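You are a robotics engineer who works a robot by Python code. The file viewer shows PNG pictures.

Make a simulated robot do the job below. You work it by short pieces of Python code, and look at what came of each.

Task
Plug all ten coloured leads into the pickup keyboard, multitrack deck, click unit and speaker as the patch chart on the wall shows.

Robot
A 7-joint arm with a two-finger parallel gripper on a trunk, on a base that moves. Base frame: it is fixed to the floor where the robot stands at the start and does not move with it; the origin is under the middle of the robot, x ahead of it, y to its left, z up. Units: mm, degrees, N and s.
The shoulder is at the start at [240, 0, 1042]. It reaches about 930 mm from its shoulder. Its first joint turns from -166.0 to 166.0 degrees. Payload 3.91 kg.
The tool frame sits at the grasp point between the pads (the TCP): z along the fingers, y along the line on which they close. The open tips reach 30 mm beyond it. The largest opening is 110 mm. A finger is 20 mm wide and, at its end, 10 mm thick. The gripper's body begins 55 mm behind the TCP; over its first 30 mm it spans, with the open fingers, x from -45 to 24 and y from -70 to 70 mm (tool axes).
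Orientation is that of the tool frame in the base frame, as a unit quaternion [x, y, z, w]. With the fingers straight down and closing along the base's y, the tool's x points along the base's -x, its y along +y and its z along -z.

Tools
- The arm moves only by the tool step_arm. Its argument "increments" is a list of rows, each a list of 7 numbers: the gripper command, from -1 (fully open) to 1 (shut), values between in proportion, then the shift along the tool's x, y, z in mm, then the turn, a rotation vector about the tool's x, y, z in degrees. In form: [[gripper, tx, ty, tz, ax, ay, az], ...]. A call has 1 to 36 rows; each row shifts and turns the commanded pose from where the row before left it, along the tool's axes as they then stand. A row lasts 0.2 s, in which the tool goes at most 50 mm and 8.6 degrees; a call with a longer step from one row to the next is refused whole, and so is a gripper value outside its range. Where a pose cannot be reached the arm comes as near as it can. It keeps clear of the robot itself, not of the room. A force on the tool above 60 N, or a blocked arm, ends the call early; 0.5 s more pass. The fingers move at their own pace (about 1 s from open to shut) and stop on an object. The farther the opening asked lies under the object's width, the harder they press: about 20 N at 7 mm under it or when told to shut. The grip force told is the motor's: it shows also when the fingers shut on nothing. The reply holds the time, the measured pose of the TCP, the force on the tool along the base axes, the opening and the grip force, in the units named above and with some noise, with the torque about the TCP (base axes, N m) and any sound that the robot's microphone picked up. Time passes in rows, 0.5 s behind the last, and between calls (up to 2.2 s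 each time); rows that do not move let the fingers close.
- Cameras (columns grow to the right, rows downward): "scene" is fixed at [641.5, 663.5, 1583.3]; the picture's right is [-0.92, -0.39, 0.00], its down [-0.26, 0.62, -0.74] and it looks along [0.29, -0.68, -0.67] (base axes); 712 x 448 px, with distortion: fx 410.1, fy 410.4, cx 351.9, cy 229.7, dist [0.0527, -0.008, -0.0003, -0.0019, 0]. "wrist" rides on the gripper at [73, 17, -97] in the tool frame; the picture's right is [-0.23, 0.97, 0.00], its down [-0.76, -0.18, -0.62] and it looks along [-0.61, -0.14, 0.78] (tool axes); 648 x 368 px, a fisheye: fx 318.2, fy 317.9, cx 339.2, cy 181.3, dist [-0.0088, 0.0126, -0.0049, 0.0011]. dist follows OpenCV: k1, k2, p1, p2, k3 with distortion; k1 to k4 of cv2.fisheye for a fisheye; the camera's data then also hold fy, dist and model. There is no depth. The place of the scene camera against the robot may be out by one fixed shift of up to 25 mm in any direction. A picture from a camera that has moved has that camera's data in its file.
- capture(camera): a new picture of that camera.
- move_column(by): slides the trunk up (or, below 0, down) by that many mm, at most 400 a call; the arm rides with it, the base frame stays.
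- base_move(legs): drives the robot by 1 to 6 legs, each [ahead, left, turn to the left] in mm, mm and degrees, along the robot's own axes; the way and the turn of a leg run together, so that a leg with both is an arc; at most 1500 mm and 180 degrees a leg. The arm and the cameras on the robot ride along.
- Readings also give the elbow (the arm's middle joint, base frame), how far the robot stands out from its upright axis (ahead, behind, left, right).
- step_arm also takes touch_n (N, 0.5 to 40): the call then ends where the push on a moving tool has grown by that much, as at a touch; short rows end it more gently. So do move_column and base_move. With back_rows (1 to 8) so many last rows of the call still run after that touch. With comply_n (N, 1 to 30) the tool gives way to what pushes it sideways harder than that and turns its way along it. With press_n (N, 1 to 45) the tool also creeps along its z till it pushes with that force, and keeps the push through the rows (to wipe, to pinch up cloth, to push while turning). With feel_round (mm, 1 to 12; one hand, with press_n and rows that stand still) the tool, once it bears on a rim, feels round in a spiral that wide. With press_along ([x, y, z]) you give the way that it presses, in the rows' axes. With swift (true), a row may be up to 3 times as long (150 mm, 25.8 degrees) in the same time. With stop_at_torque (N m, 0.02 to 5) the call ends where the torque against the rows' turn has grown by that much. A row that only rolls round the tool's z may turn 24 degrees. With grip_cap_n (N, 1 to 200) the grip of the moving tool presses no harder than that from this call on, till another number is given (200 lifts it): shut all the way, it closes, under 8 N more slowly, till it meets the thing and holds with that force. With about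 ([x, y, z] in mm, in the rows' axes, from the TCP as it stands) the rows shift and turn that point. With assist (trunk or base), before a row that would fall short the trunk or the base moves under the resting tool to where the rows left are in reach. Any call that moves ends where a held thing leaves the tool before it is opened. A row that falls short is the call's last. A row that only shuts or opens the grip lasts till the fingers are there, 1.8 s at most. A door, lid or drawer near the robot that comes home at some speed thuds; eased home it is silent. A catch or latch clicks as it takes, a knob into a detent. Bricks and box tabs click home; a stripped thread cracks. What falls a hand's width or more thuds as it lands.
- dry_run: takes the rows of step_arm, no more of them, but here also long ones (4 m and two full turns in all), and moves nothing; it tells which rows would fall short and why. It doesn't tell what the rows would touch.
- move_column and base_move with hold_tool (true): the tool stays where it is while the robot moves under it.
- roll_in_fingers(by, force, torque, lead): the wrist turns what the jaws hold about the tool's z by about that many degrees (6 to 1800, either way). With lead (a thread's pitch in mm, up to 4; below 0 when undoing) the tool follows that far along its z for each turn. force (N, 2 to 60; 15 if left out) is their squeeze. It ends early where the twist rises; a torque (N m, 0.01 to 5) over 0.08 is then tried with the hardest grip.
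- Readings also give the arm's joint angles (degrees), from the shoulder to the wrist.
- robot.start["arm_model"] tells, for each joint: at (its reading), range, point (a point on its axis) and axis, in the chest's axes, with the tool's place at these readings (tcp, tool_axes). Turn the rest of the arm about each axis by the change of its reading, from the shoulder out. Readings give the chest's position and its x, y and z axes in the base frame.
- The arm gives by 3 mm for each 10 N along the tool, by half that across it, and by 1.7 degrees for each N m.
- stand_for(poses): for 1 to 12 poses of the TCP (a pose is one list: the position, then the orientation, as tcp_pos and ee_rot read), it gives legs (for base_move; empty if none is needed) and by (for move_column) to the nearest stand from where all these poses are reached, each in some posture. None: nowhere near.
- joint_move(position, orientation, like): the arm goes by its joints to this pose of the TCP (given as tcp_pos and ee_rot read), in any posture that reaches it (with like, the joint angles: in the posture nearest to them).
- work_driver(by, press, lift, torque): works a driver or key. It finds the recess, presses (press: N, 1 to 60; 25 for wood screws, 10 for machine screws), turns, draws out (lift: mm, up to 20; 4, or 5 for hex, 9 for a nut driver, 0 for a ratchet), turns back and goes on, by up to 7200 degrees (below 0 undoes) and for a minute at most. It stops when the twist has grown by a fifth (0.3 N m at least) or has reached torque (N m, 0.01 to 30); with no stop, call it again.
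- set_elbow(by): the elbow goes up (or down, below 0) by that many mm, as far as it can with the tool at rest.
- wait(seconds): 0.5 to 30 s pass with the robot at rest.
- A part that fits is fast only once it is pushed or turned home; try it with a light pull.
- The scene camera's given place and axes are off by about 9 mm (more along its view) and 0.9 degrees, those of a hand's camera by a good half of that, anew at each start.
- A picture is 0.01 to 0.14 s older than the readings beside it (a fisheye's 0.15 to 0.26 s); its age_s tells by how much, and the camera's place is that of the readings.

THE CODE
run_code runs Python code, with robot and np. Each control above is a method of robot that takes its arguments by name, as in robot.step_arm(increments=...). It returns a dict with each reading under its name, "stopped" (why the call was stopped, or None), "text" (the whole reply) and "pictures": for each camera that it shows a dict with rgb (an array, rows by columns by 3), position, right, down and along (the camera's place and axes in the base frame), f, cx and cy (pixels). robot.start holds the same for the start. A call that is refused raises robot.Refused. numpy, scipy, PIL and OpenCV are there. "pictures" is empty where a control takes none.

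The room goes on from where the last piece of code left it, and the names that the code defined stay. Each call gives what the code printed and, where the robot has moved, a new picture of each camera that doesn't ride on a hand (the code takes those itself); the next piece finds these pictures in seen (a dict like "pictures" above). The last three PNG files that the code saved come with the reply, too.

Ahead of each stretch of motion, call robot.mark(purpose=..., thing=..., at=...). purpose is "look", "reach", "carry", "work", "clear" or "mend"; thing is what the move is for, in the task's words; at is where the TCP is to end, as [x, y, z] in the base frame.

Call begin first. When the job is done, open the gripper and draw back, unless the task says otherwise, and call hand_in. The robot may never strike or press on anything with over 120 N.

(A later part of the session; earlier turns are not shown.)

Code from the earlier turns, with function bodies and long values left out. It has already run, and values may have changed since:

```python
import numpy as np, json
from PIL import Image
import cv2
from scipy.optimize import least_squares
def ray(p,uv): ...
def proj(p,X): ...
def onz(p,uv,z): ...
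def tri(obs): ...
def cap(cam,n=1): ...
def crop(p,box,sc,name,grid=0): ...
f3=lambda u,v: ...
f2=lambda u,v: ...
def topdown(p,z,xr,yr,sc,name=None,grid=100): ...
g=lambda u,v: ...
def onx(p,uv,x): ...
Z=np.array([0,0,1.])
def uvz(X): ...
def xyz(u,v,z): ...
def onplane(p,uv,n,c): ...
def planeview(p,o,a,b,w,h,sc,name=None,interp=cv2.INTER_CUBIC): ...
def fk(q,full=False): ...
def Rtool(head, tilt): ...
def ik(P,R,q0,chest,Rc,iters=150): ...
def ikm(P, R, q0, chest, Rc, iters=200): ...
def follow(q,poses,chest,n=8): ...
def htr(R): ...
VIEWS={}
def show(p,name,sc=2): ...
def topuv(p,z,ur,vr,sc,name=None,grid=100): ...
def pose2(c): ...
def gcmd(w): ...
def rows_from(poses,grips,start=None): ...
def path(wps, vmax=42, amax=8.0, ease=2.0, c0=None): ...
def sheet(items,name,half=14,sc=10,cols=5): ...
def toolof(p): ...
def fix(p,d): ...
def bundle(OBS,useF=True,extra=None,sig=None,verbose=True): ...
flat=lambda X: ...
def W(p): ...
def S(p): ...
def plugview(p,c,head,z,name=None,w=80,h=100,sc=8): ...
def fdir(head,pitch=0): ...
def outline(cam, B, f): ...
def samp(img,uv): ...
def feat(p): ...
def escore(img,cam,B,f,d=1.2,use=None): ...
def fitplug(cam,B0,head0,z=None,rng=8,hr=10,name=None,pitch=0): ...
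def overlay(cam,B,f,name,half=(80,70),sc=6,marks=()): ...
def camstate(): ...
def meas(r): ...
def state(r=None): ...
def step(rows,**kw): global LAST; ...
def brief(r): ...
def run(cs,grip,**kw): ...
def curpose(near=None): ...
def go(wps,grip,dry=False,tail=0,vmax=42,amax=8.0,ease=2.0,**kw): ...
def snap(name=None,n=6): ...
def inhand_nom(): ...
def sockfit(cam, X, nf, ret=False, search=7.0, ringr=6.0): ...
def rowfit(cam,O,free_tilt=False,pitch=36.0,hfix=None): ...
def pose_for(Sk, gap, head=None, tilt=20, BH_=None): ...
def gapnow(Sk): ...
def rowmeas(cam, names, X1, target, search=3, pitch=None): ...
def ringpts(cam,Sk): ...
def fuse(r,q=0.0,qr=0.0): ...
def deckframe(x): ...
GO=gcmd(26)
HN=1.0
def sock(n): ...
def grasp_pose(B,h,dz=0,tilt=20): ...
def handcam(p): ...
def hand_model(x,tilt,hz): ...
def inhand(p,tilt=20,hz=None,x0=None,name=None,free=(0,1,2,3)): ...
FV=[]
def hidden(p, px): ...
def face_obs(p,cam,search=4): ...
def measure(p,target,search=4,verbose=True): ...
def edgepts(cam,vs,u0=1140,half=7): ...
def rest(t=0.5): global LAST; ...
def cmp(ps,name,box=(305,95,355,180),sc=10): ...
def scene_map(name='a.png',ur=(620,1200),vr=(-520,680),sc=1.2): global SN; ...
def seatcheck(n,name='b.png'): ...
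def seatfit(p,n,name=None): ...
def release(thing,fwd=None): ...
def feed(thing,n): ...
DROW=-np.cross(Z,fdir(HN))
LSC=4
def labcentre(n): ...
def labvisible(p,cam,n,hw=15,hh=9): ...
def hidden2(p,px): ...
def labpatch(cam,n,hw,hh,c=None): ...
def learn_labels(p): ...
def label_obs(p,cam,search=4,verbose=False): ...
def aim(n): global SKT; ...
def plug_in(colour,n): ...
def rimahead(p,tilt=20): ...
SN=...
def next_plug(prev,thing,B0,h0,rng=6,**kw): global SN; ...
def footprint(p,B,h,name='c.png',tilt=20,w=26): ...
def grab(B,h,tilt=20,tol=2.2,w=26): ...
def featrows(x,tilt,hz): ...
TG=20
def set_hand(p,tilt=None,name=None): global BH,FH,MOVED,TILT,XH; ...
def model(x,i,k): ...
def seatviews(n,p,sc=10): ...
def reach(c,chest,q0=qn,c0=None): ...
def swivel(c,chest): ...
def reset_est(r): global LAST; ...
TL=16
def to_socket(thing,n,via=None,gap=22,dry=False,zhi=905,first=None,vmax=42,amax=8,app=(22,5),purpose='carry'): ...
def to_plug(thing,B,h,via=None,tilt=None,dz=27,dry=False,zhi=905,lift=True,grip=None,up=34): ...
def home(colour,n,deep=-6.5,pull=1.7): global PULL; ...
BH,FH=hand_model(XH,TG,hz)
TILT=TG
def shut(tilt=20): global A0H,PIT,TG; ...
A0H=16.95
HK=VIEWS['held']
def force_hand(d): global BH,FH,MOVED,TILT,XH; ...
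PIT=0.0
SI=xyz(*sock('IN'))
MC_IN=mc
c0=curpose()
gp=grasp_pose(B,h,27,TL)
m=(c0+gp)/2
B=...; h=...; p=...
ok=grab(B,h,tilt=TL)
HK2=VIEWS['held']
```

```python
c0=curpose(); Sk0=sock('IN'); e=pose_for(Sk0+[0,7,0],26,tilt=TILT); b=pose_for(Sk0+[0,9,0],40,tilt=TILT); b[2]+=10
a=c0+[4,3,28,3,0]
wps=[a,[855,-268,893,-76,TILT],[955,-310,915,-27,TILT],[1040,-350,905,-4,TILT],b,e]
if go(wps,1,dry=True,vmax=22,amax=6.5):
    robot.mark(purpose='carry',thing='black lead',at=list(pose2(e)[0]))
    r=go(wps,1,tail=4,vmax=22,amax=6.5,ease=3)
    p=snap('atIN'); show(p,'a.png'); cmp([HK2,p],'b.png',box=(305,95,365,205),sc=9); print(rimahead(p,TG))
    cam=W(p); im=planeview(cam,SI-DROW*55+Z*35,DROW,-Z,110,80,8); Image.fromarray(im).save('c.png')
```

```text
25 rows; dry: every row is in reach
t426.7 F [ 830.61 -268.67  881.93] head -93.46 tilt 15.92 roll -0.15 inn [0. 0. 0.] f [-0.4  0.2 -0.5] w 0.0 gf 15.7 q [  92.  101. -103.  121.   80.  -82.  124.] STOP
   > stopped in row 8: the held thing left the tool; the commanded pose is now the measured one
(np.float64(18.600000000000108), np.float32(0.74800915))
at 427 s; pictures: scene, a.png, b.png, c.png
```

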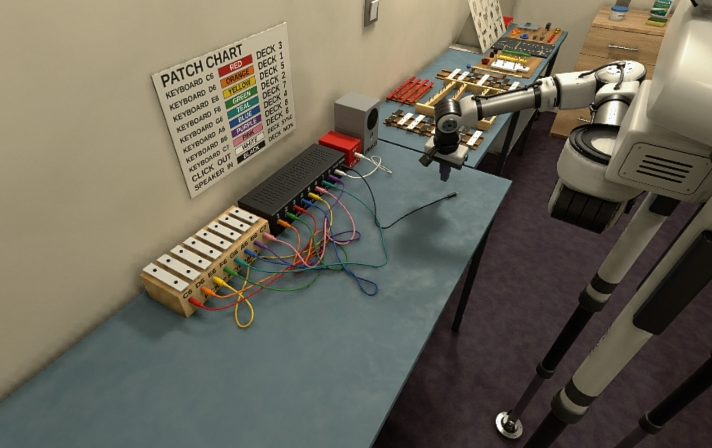

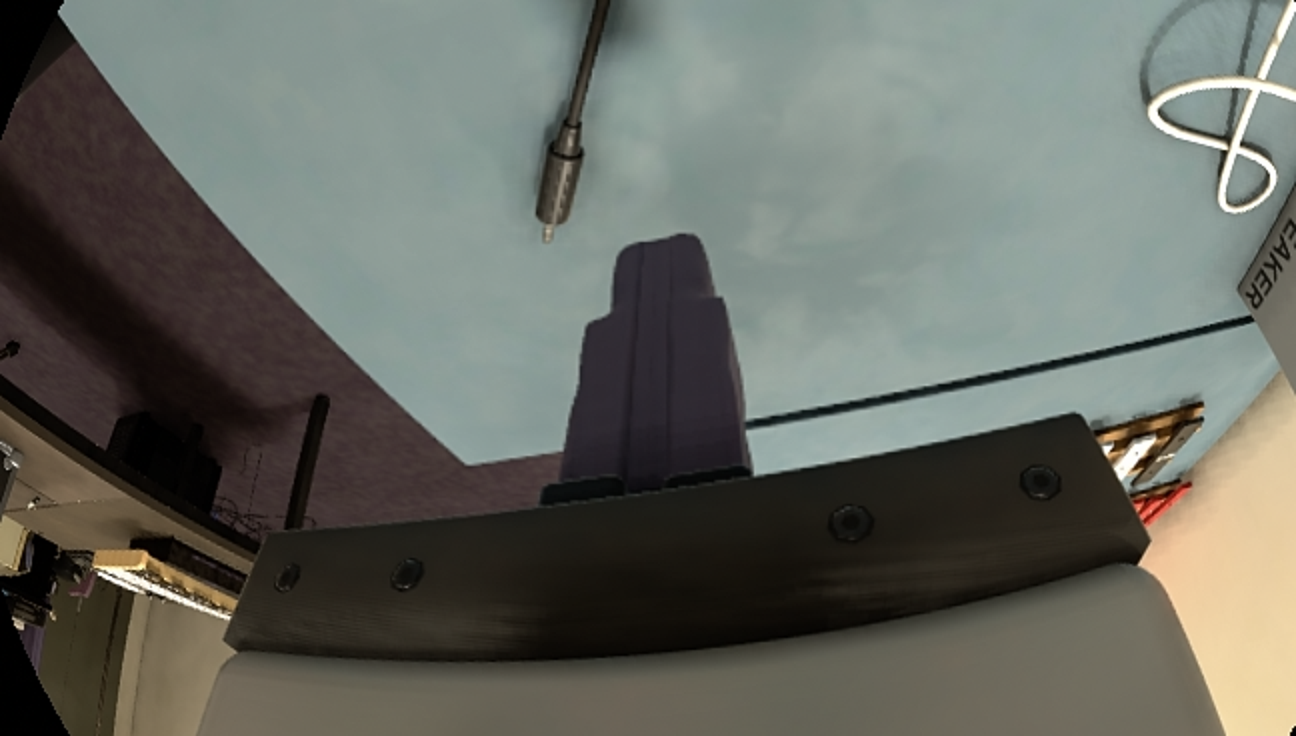

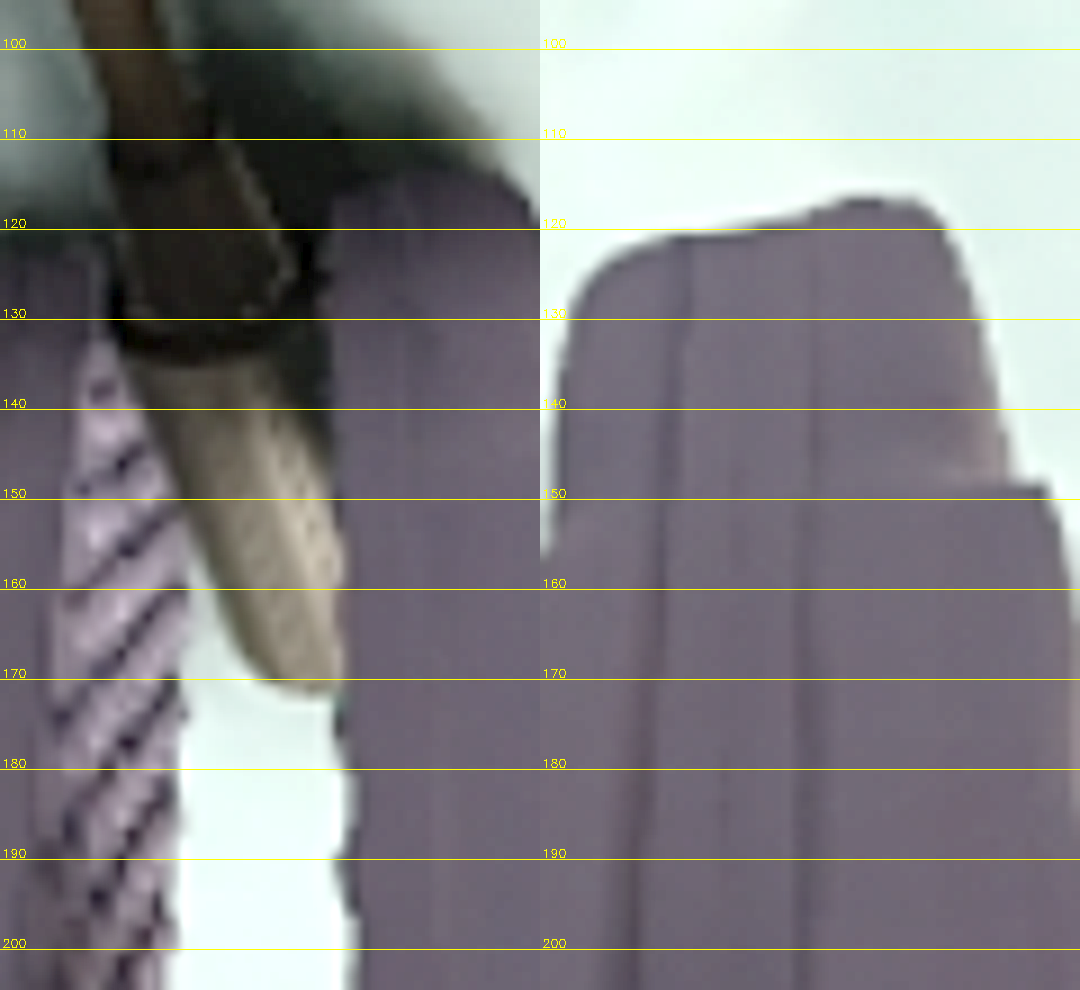

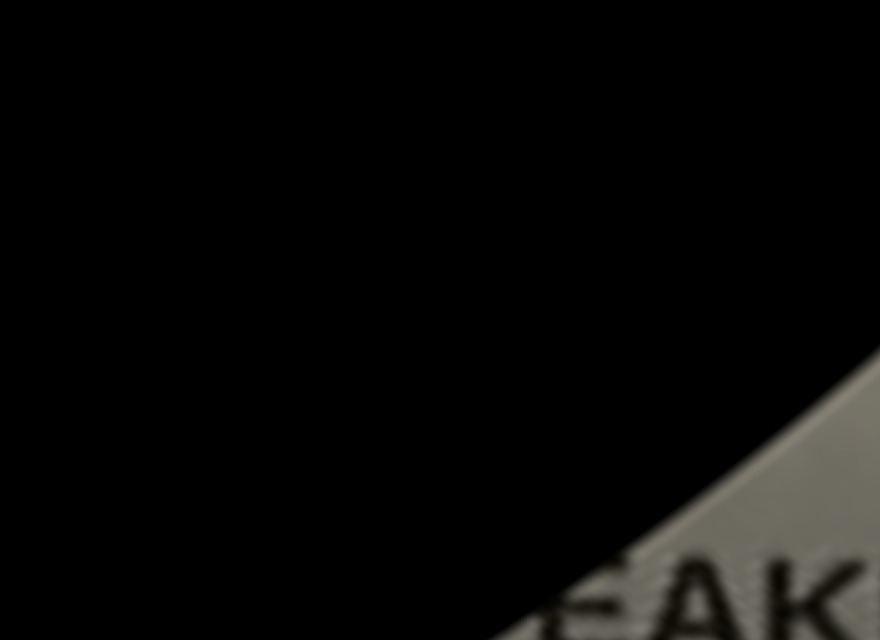

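```python
rest(0.5)
p=snap('lost2'); B,h=fitplug(W(p),(795,-288),-117,rng=10,name='b.png')
scene_map('a.png',ur=(720,1200),vr=(-450,50),sc=2.4)
for c in ([842.14,421.23,850.25,222.62,16],[814.13,440.86,822.69,220.9,16],[745.63,350.03,849.5,130.6,16]):
    P,R=pose2(np.array(c)); print(c)
    for z in (-55,-70,-85,-100,-115):
        print('  z',z,[proj(SN,P+R@np.array([x,y,z])).round(0).tolist() for x,y in ((-45,-15),(-45,15),(-24,-70),(-24,70))])
# held pictures, enlarged and brightened
ims=[]
for q in (HK,HK2):
    im=np.array(Image.fromarray(q['rgb']).crop((270,70,400,200)).resize((780,780),Image.BICUBIC)).astype(float); ims.append((np.clip(im/160,0,1)**.5*255).astype(np.uint8))
Image.fromarray(np.hstack(ims)).save('c.png')
```

```text
t427.2 F [ 830.55 -268.57  881.88] head -93.46 tilt 15.92 roll -0.16 inn [-0.1  0.2 -0.1] f [-0.7  0.2 -0.3] w 0.0 gf 15.2 q [  92.  101. -103.  121.   80.  -82.  124.] 
   > mean force: [0.03, 0.03, 0.32]
plug front [ 794.65 -291.01  826.6 ] head -119.2 score 5.66
[842.14, 421.23, 850.25, 222.62, 16]
  z -55 [[308.0, 337.0], [306.0, 323.0], [299.0, 368.0], [293.0, 303.0]]
  z -70 [[305.0, 332.0], [303.0, 319.0], [296.0, 364.0], [291.0, 299.0]]
  z -85 [[302.0, 328.0], [301.0, 314.0], [293.0, 360.0], [288.0, 294.0]]
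  z -100 [[299.0, 324.0], [298.0, 310.0], [290.0, 356.0], [285.0, 290.0]]
  z -115 [[296.0, 319.0], [295.0, 305.0], [286.0, 351.0], [282.0, 285.0]]
[814.13, 440.86, 822.69, 220.9, 16]
  z -55 [[314.0, 361.0], [313.0, 346.0], [305.0, 394.0], [301.0, 325.0]]
  z -70 [[312.0, 357.0], [310.0, 342.0], [302.0, 390.0], [298.0, 320.0]]
  z -85 [[309.0, 353.0], [308.0, 338.0], [299.0, 386.0], [295.0, 316.0]]
  z -100 [[306.0, 349.0], [305.0, 334.0], [296.0, 382.0], [292.0, 312.0]]
  z -115 [[303.0, 344.0], [302.0, 329.0], [293.0, 378.0], [289.0, 308.0]]
[745.63, 350.03, 849.5, 130.6, 16]
  z -55 [[355.0, 338.0], [371.0, 336.0], [324.0, 334.0], [398.0, 325.0]]
  z -70 [[355.0, 331.0], [371.0, 329.0], [323.0, 327.0], [398.0, 319.0]]
  z -85 [[354.0, 325.0], [371.0, 323.0], [323.0, 321.0], [398.0, 312.0]]
  z -100 [[354.0, 318.0], [371.0, 316.0], [322.0, 314.0], [398.0, 305.0]]
  z -115 [[354.0, 311.0], [371.0, 309.0], [322.0, 307.0], [398.0, 299.0]]
at 427 s; pictures: scene, b.png, a.png, c.png
```

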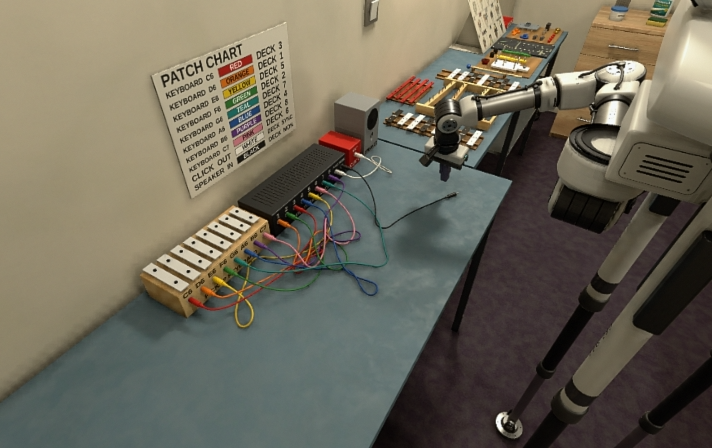

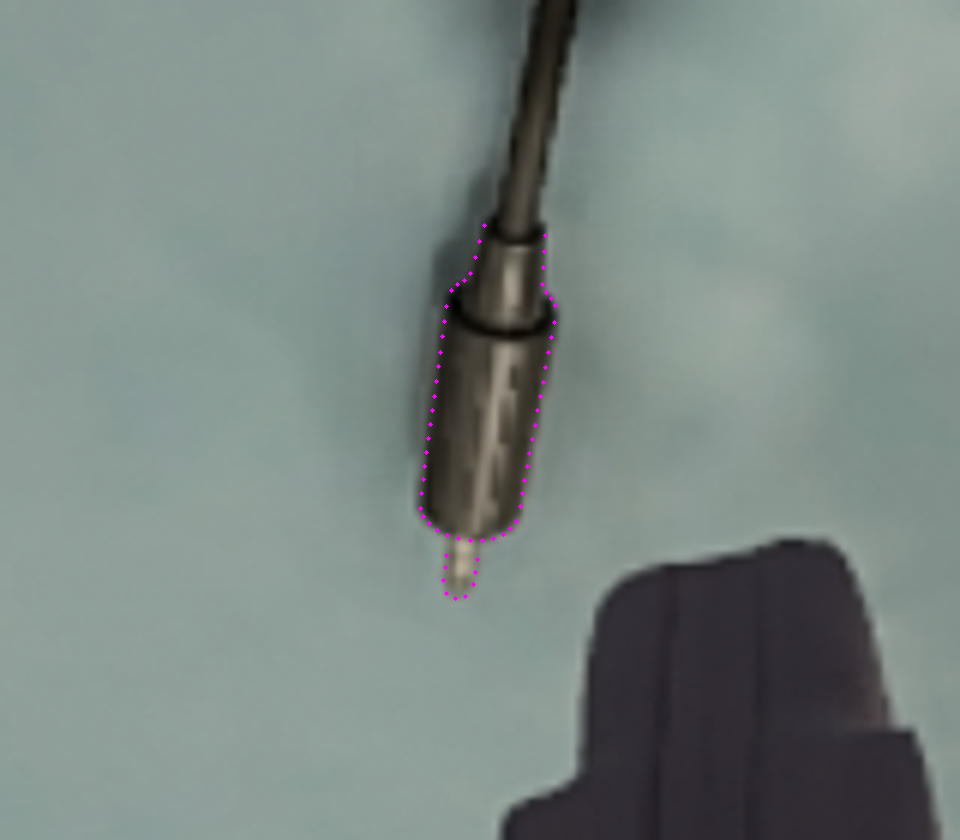

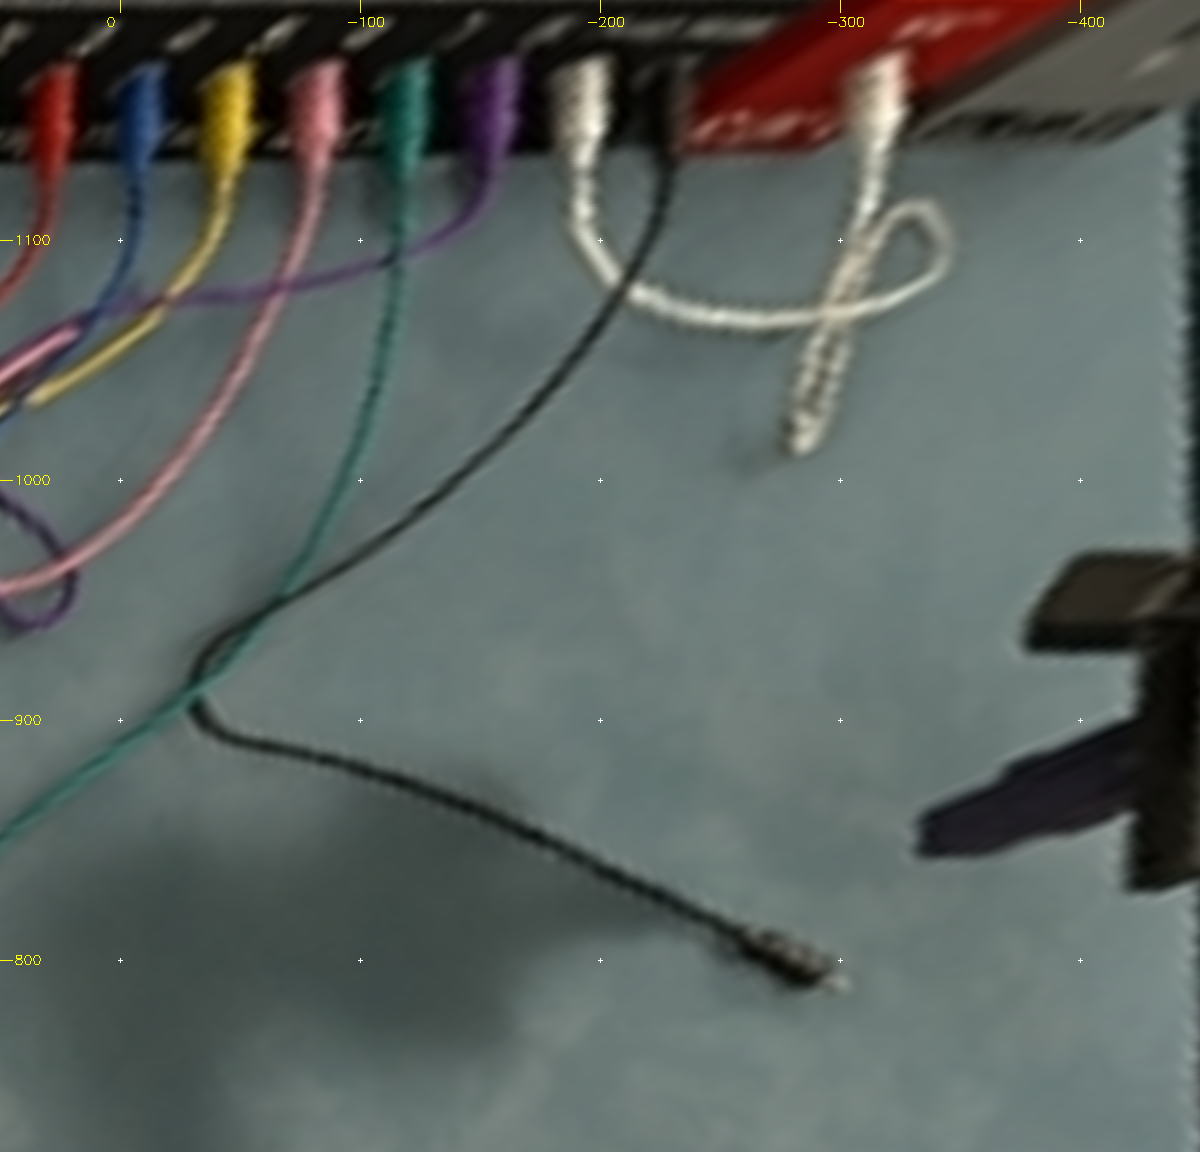

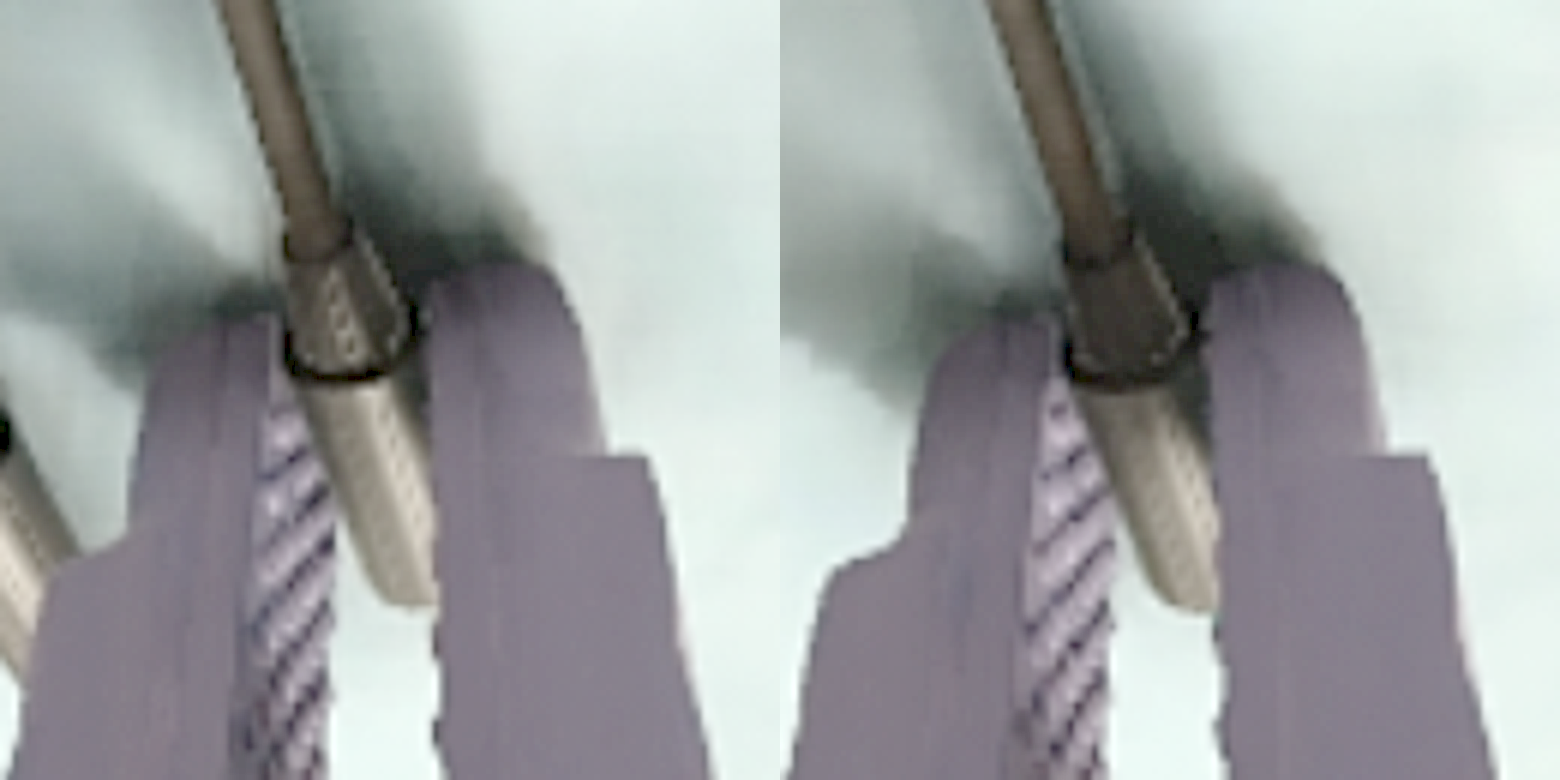

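```python
TI=12; BACK=15.5
c0=curpose(); gp=grasp_pose(B,h,27,TI); m=(c0+gp)/2; m[2]=872
if go([m,gp,grasp_pose(B,h,-3,TI)],GO,dry=True):
    robot.mark(purpose='mend',thing='black lead',at=list(pose2(grasp_pose(B,h,0,TI))[0]))
    go([m,gp],GO,tail=3)
    p=snap('pre'); show(p,'a.png'); B,h=fitplug(W(p),B,h,rng=6,hr=10,name='b.png'); footprint(p,B,h,tilt=TI)
def shut(tilt=20):
    global TG,PIT,A0H
    c=curpose(); c[2]-=0.9
    r=step(rows_from([pose2(c)],[GO])+[[1,0,0,0,0,0,0]]*2); brief(r); TG=tilt; PIT=0.0
    p=snap('held'); A0H,q=rimahead(p,tilt); set_hand(p); overlay(handcam(p),BH,FH,'c.png',half=(50,45),sc=6)
    return 9<r['width']<12.5 and abs(A0H-16.3)<3
```

```text
7 rows; dry: every row is in reach
t429.1 F [ 802.12 -277.27  848.92] head -119.17 tilt 11.97 roll -0.04 inn [-0.2  0.5 -0.9] f [ 0.4 -0.4  0.6] w 26.0 gf 0.0 q [  94.   97. -105.  118.   82.  -83.  143.] 
   > mean force: [0.13, 0.24, 0.17]
plug front [ 793.77 -290.02  826.6 ] head -119.4 score 5.44
at 429 s; pictures: scene, a.png, b.png, c.png
```

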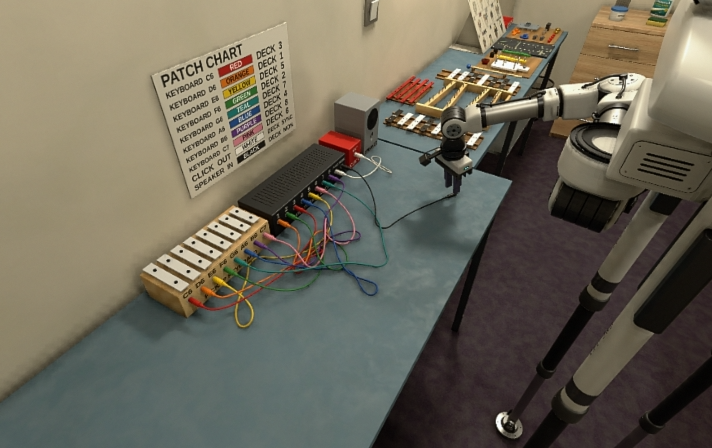

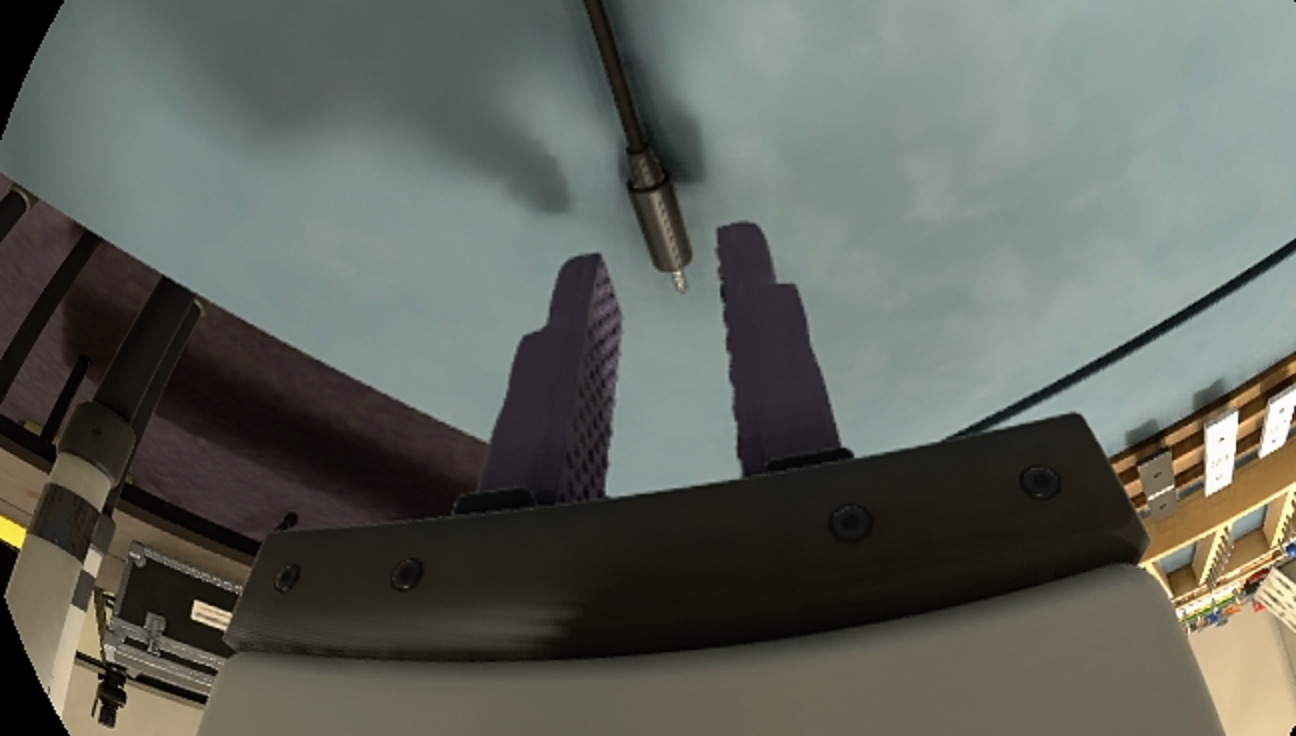

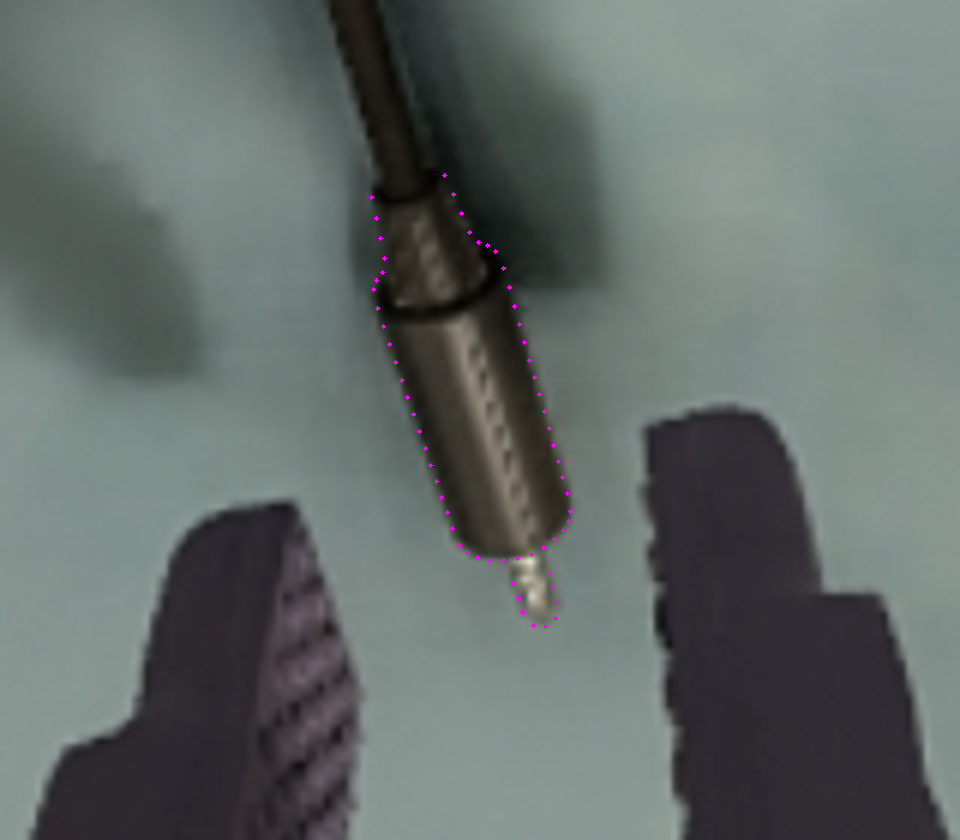

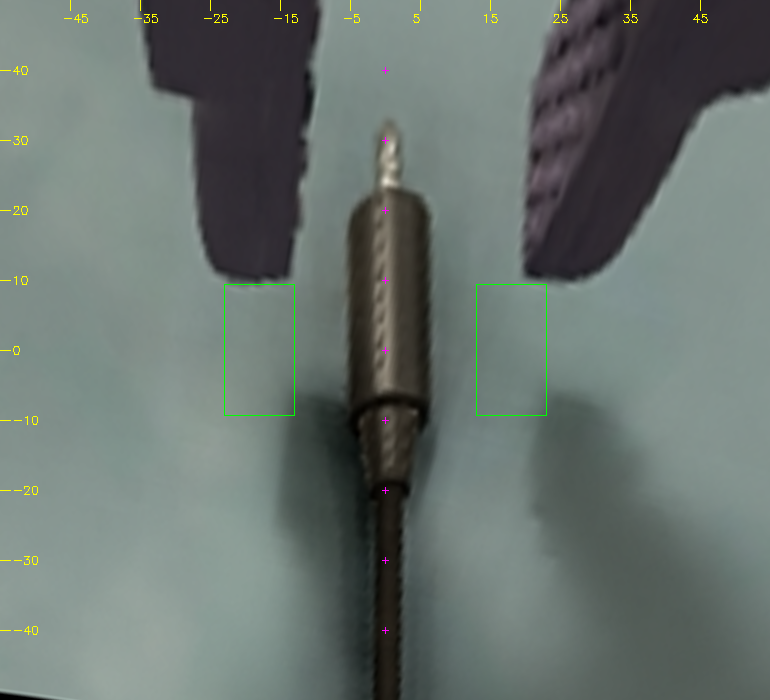

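```python
ok=grab(B,h,tilt=TI); print(ok,A0H); HK3=VIEWS['held']
if ok:
    c0=curpose()
    robot.mark(purpose='carry',thing='black lead',at=list(pose2(pose_for(sock('IN'),26,tilt=TILT))[0]))
    r=run([c0+[0.1*z,0.2*z,z,0,0] for z in (2,6,11,16,20,20,20,20)],1)
    p1=snap(); print(rimahead(p1,TG))
    cmp([HK2,HK3,p1],'b.png',box=(305,95,355,190))
```

```text
t431.6 F [ 801.56 -276.46  822.16] head -119.32 tilt 11.98 roll -0.04 inn [0.6 0.2 0. ] f [0.1 0.8 0.1] w 26.0 gf 0.1 q [  94.   95. -108.  117.   79.  -81.  144.] STOP
   > stopped in row 10: the force on the tool changed by as much as was asked; the commanded pose now lies on the row's line, as far along as the tool got
t432.6 F [ 801.53 -276.47  821.39] head -119.31 tilt 11.99 roll 0.01 inn [-0.2 -0.   0.3] f [0.  1.3 2.8] w 10.8 gf 20.5 q [  94.   95. -108.  117.   78.  -81.  144.] 
   > mean force: [-1.02, 1.35, 3.07]
rim 15.90 (q 36), at grasp 15.90
True 15.90000000000007
t434.3 F [ 803.51 -272.59  841.48] head -119.29 tilt 12.03 roll 0.07 inn [-0.2 -0.4  0.2] f [-0.6 -0.1  0.3] w 10.8 gf 19.7 q [  94.   96. -106.  118.   80.  -83.  145.] 
   > mean force: [-0.29, -0.07, -0.05]
(np.float64(15.90000000000007), np.float32(49.002167))
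at 434 s; pictures: scene, c.png, b.png
```

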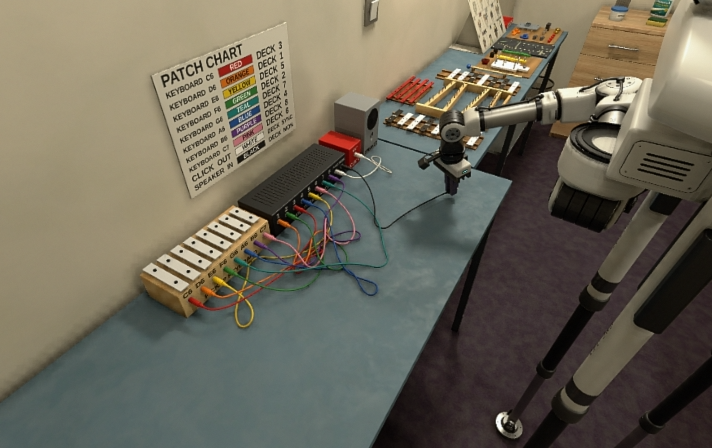

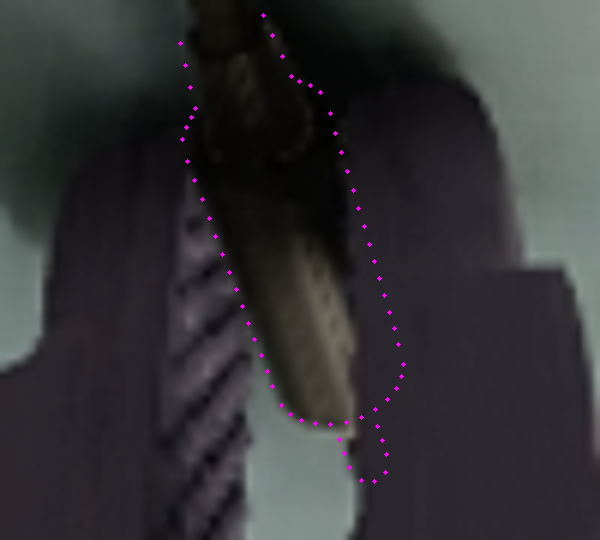

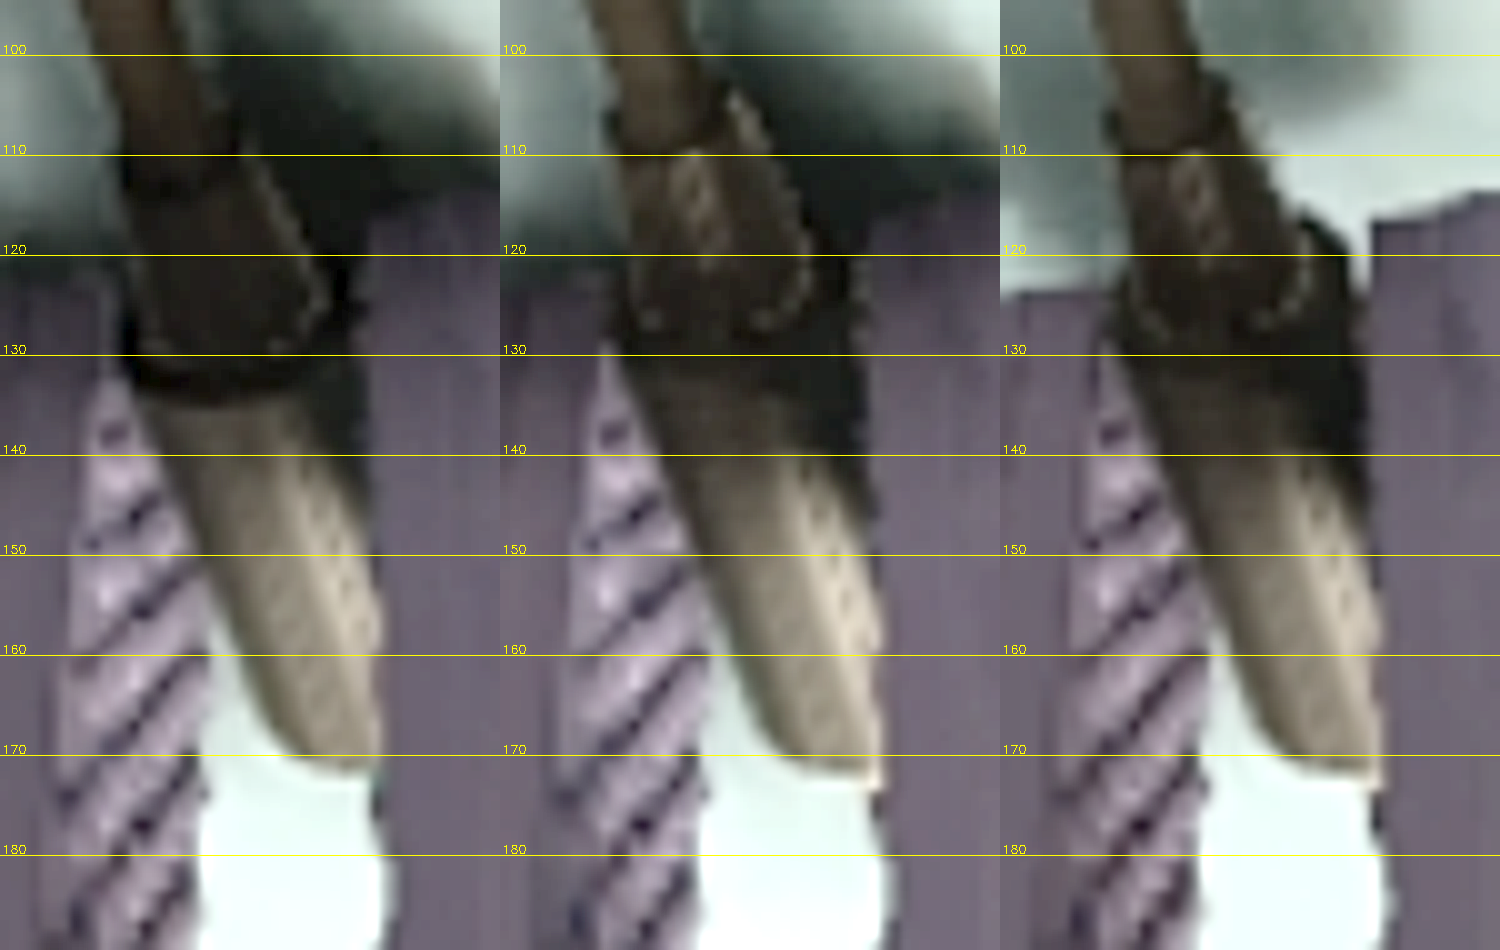

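```python
c0=curpose(); Sk0=sock('IN'); e=pose_for(Sk0+[0,7,0],26,tilt=TILT); b=pose_for(Sk0+[0,9,0],40,tilt=TILT); b[2]+=10
wps=[[858,-268,880,-78,TILT],[955,-310,910,-27,TILT],[1040,-350,902,-4,TILT],b,e]
if go(wps,1,dry=True,vmax=22,amax=6.5):
    r=go(wps,1,tail=4,vmax=22,amax=6.5,ease=3)
    p=snap('atIN'); show(p,'a.png'); cmp([HK3,p],'b.png',box=(305,95,365,215),sc=8); print(rimahead(p,TG))
    cam=W(p); im=planeview(cam,SI-DROW*55+Z*35,DROW,-Z,110,80,8); Image.fromarray(im).save('c.png')
```

```text
25 rows; dry: every row is in reach
t440.4 F [1101.57 -365.95  860.96] head 0.75 tilt 12.00 roll -0.16 inn [ 0.9 -0.9 -0.2] f [-0.5  0.1  0.2] w 10.8 gf 20.7 q [ 58.  87. -95.  46.  94. -73. -12.] 
   > mean force: [-0.46, 0.1, -0.22]
(np.float64(15.800000000000068), np.float32(24.501177))
at 440 s; pictures: scene, a.png, b.png, c.png
```

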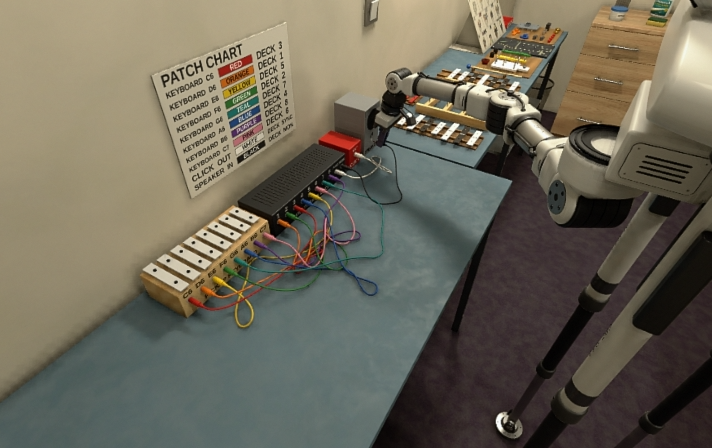

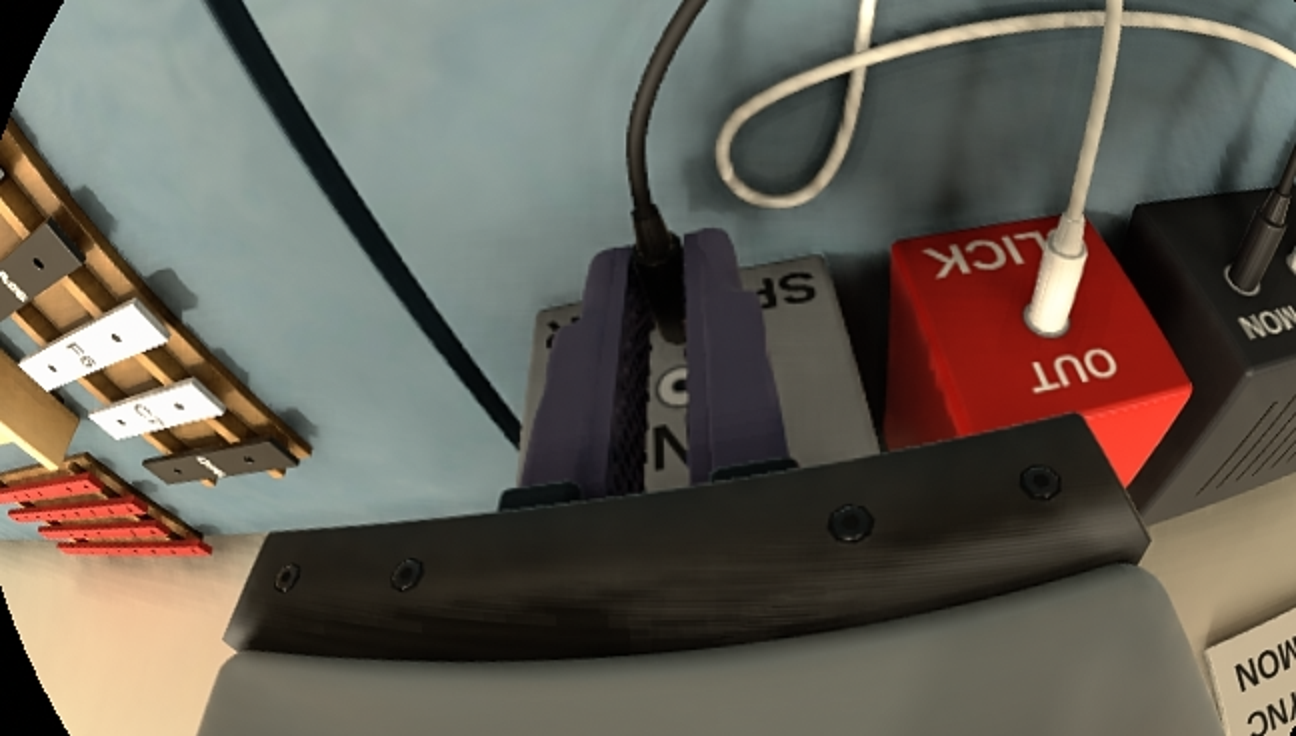

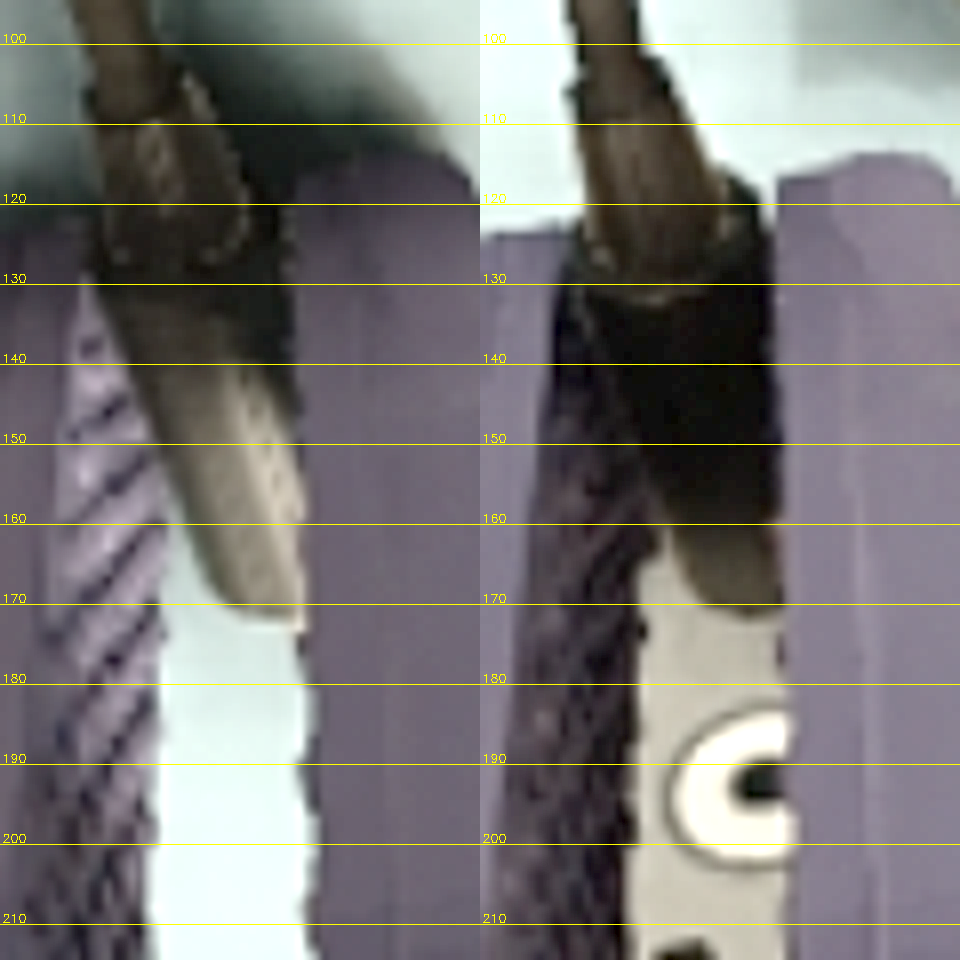

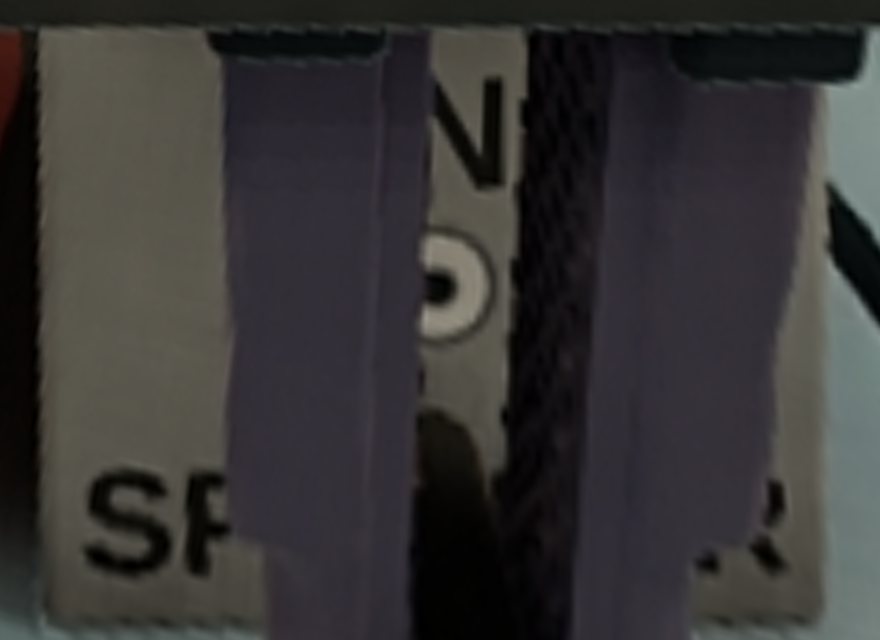

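```python
from scipy.ndimage import map_coordinates
def halfring(cam,X,angs=np.arange(-95,96,8)):
    a=DROW; sc=10; hh=12
    im=planeview(cam,X-a*hh+Z*hh,a,-Z,2*hh,2*hh,sc).astype(float).mean(2)
    c=np.array([-0.5,0.8])
    for it in range(4):
        pts=[]
        for an in np.radians(angs):
            d=np.array([np.cos(an),np.sin(an)]); rs=np.arange(0.8,8.2,.05); q=(c+rs[:,None]*d+hh)*sc
            g=np.gradient(cv2.GaussianBlur(map_coordinates(im,[q[:,1],q[:,0]],order=1)[None],(0,0),4)[0])
            i=np.argmax(np.where(rs<3.8,g,-9)); j=np.argmin(np.where(rs>5,g,9))
            pts.append((c+rs[i]*d,c+rs[j]*d))
        A=np.array([q[0] for q in pts]); Bq=np.array([q[1] for q in pts])
        s=least_squares(lambda x:np.r_[np.linalg.norm(A-x[:2],axis=1)-x[2],np.linalg.norm(Bq-x[:2],axis=1)-x[3]],[*c,2.1,6.5],loss='soft_l1',f_scale=.15); c=s.x[:2]
    print('ring',s.x,'rms',np.sqrt(np.mean(s.fun**2)))
    return X+a*c[0]-Z*c[1]
def extra_obs(cam,ref,c,hw,hh,search=4):
    tp=labpatch(ref,None,hw,hh,c); im=labpatch(cam,None,hw+search,hh+search,c); m=cv2.matchTemplate(im,tp,cv2.TM_CCOEFF_NORMED); j,i=np.unravel_index(m.argmax(),m.shape)
    di=.5*(m[j,i-1]-m[j,i+1])/(m[j,i-1]-2*m[j,i]+m[j,i+1]); dj=.5*(m[j-1,i]-m[j+1,i])/(m[j-1,i]-2*m[j,i]+m[j+1,i])
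    ds,dz=(i+di)/LSC-search,-((j+dj)/LSC-search); print('extra %.2f %.2f q %.2f'%(ds,dz,m.max()))
    return proj(cam,c+DROW*ds+Z*dz),m.max()
_face_obs=face_obs
CS=SI+0.25*fdir(HN)-DROW*37-Z*29
def face_obs(p,cam,search=4):
    O=[]
    if USE_RING: O.append(('IN',SI,proj(cam,halfring(cam,SI)),0.1))
    px,q=extra_obs(cam,MC_IN,CS,8,8)
    if q>.85: O.append(('S',CS,px,0.25))
    return O
USE_RING=False; print(measure(p,'IN'))
USE_RING=True; SKT,sd=measure(p,'IN'); print(SKT)
PIT=0.0; force_hand(0.0); P,R=state(); print('IN - tip',SKT-uvz(P+R@BH+14*R@FH))
overlay(W(p),P+R@BH,R@FH,'b.png',half=(55,65),sc=7,marks=ringpts(W(p),SKT))
SN=S(cap('scene',6)); im=np.array(Image.fromarray(SN['rgb']).crop((325,60,435,170)).resize((1100,1100),Image.BICUBIC))
for x,y,z in [(-45,0,-55),(-45,0,-85),(-24,70,-55),(24,70,-55),(0,0,30)]:
    q=proj(SN,P+R@np.array([x,y,z])); cv2.circle(im,(int((q[0]-325+.5)*10),int((q[1]-60+.5)*10)),4,(255,0,255),-1)
Image.fromarray(im).save('c.png')
```

```text
extra -0.11 -1.08 q 0.96
face S:0.5 LOUT:0.3 | shift [-1.32  0.08  0.18] turn [-0.09 -0.04  0.07] sd [0.35 0.14 0.27]
(array([1141.23, -371.64,  864.38]), array([0.35, 0.14, 0.27, 0.12, 0.15, 0.14]))
ring [-0.28  0.77  2.34  6.21] rms 0.22980232744554052
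extra -0.11 -1.08 q 0.96
face IN:0.4 S:2.1 LOUT:0.3 | shift [-0.82  0.4  -0.15] turn [-0.11 -0.01  0.05] sd [0.2  0.07 0.16]
[1141.74 -371.32  864.05]
IN - tip [10.56 -5.52 -0.01]
at 440 s; pictures: b.png, c.png
```

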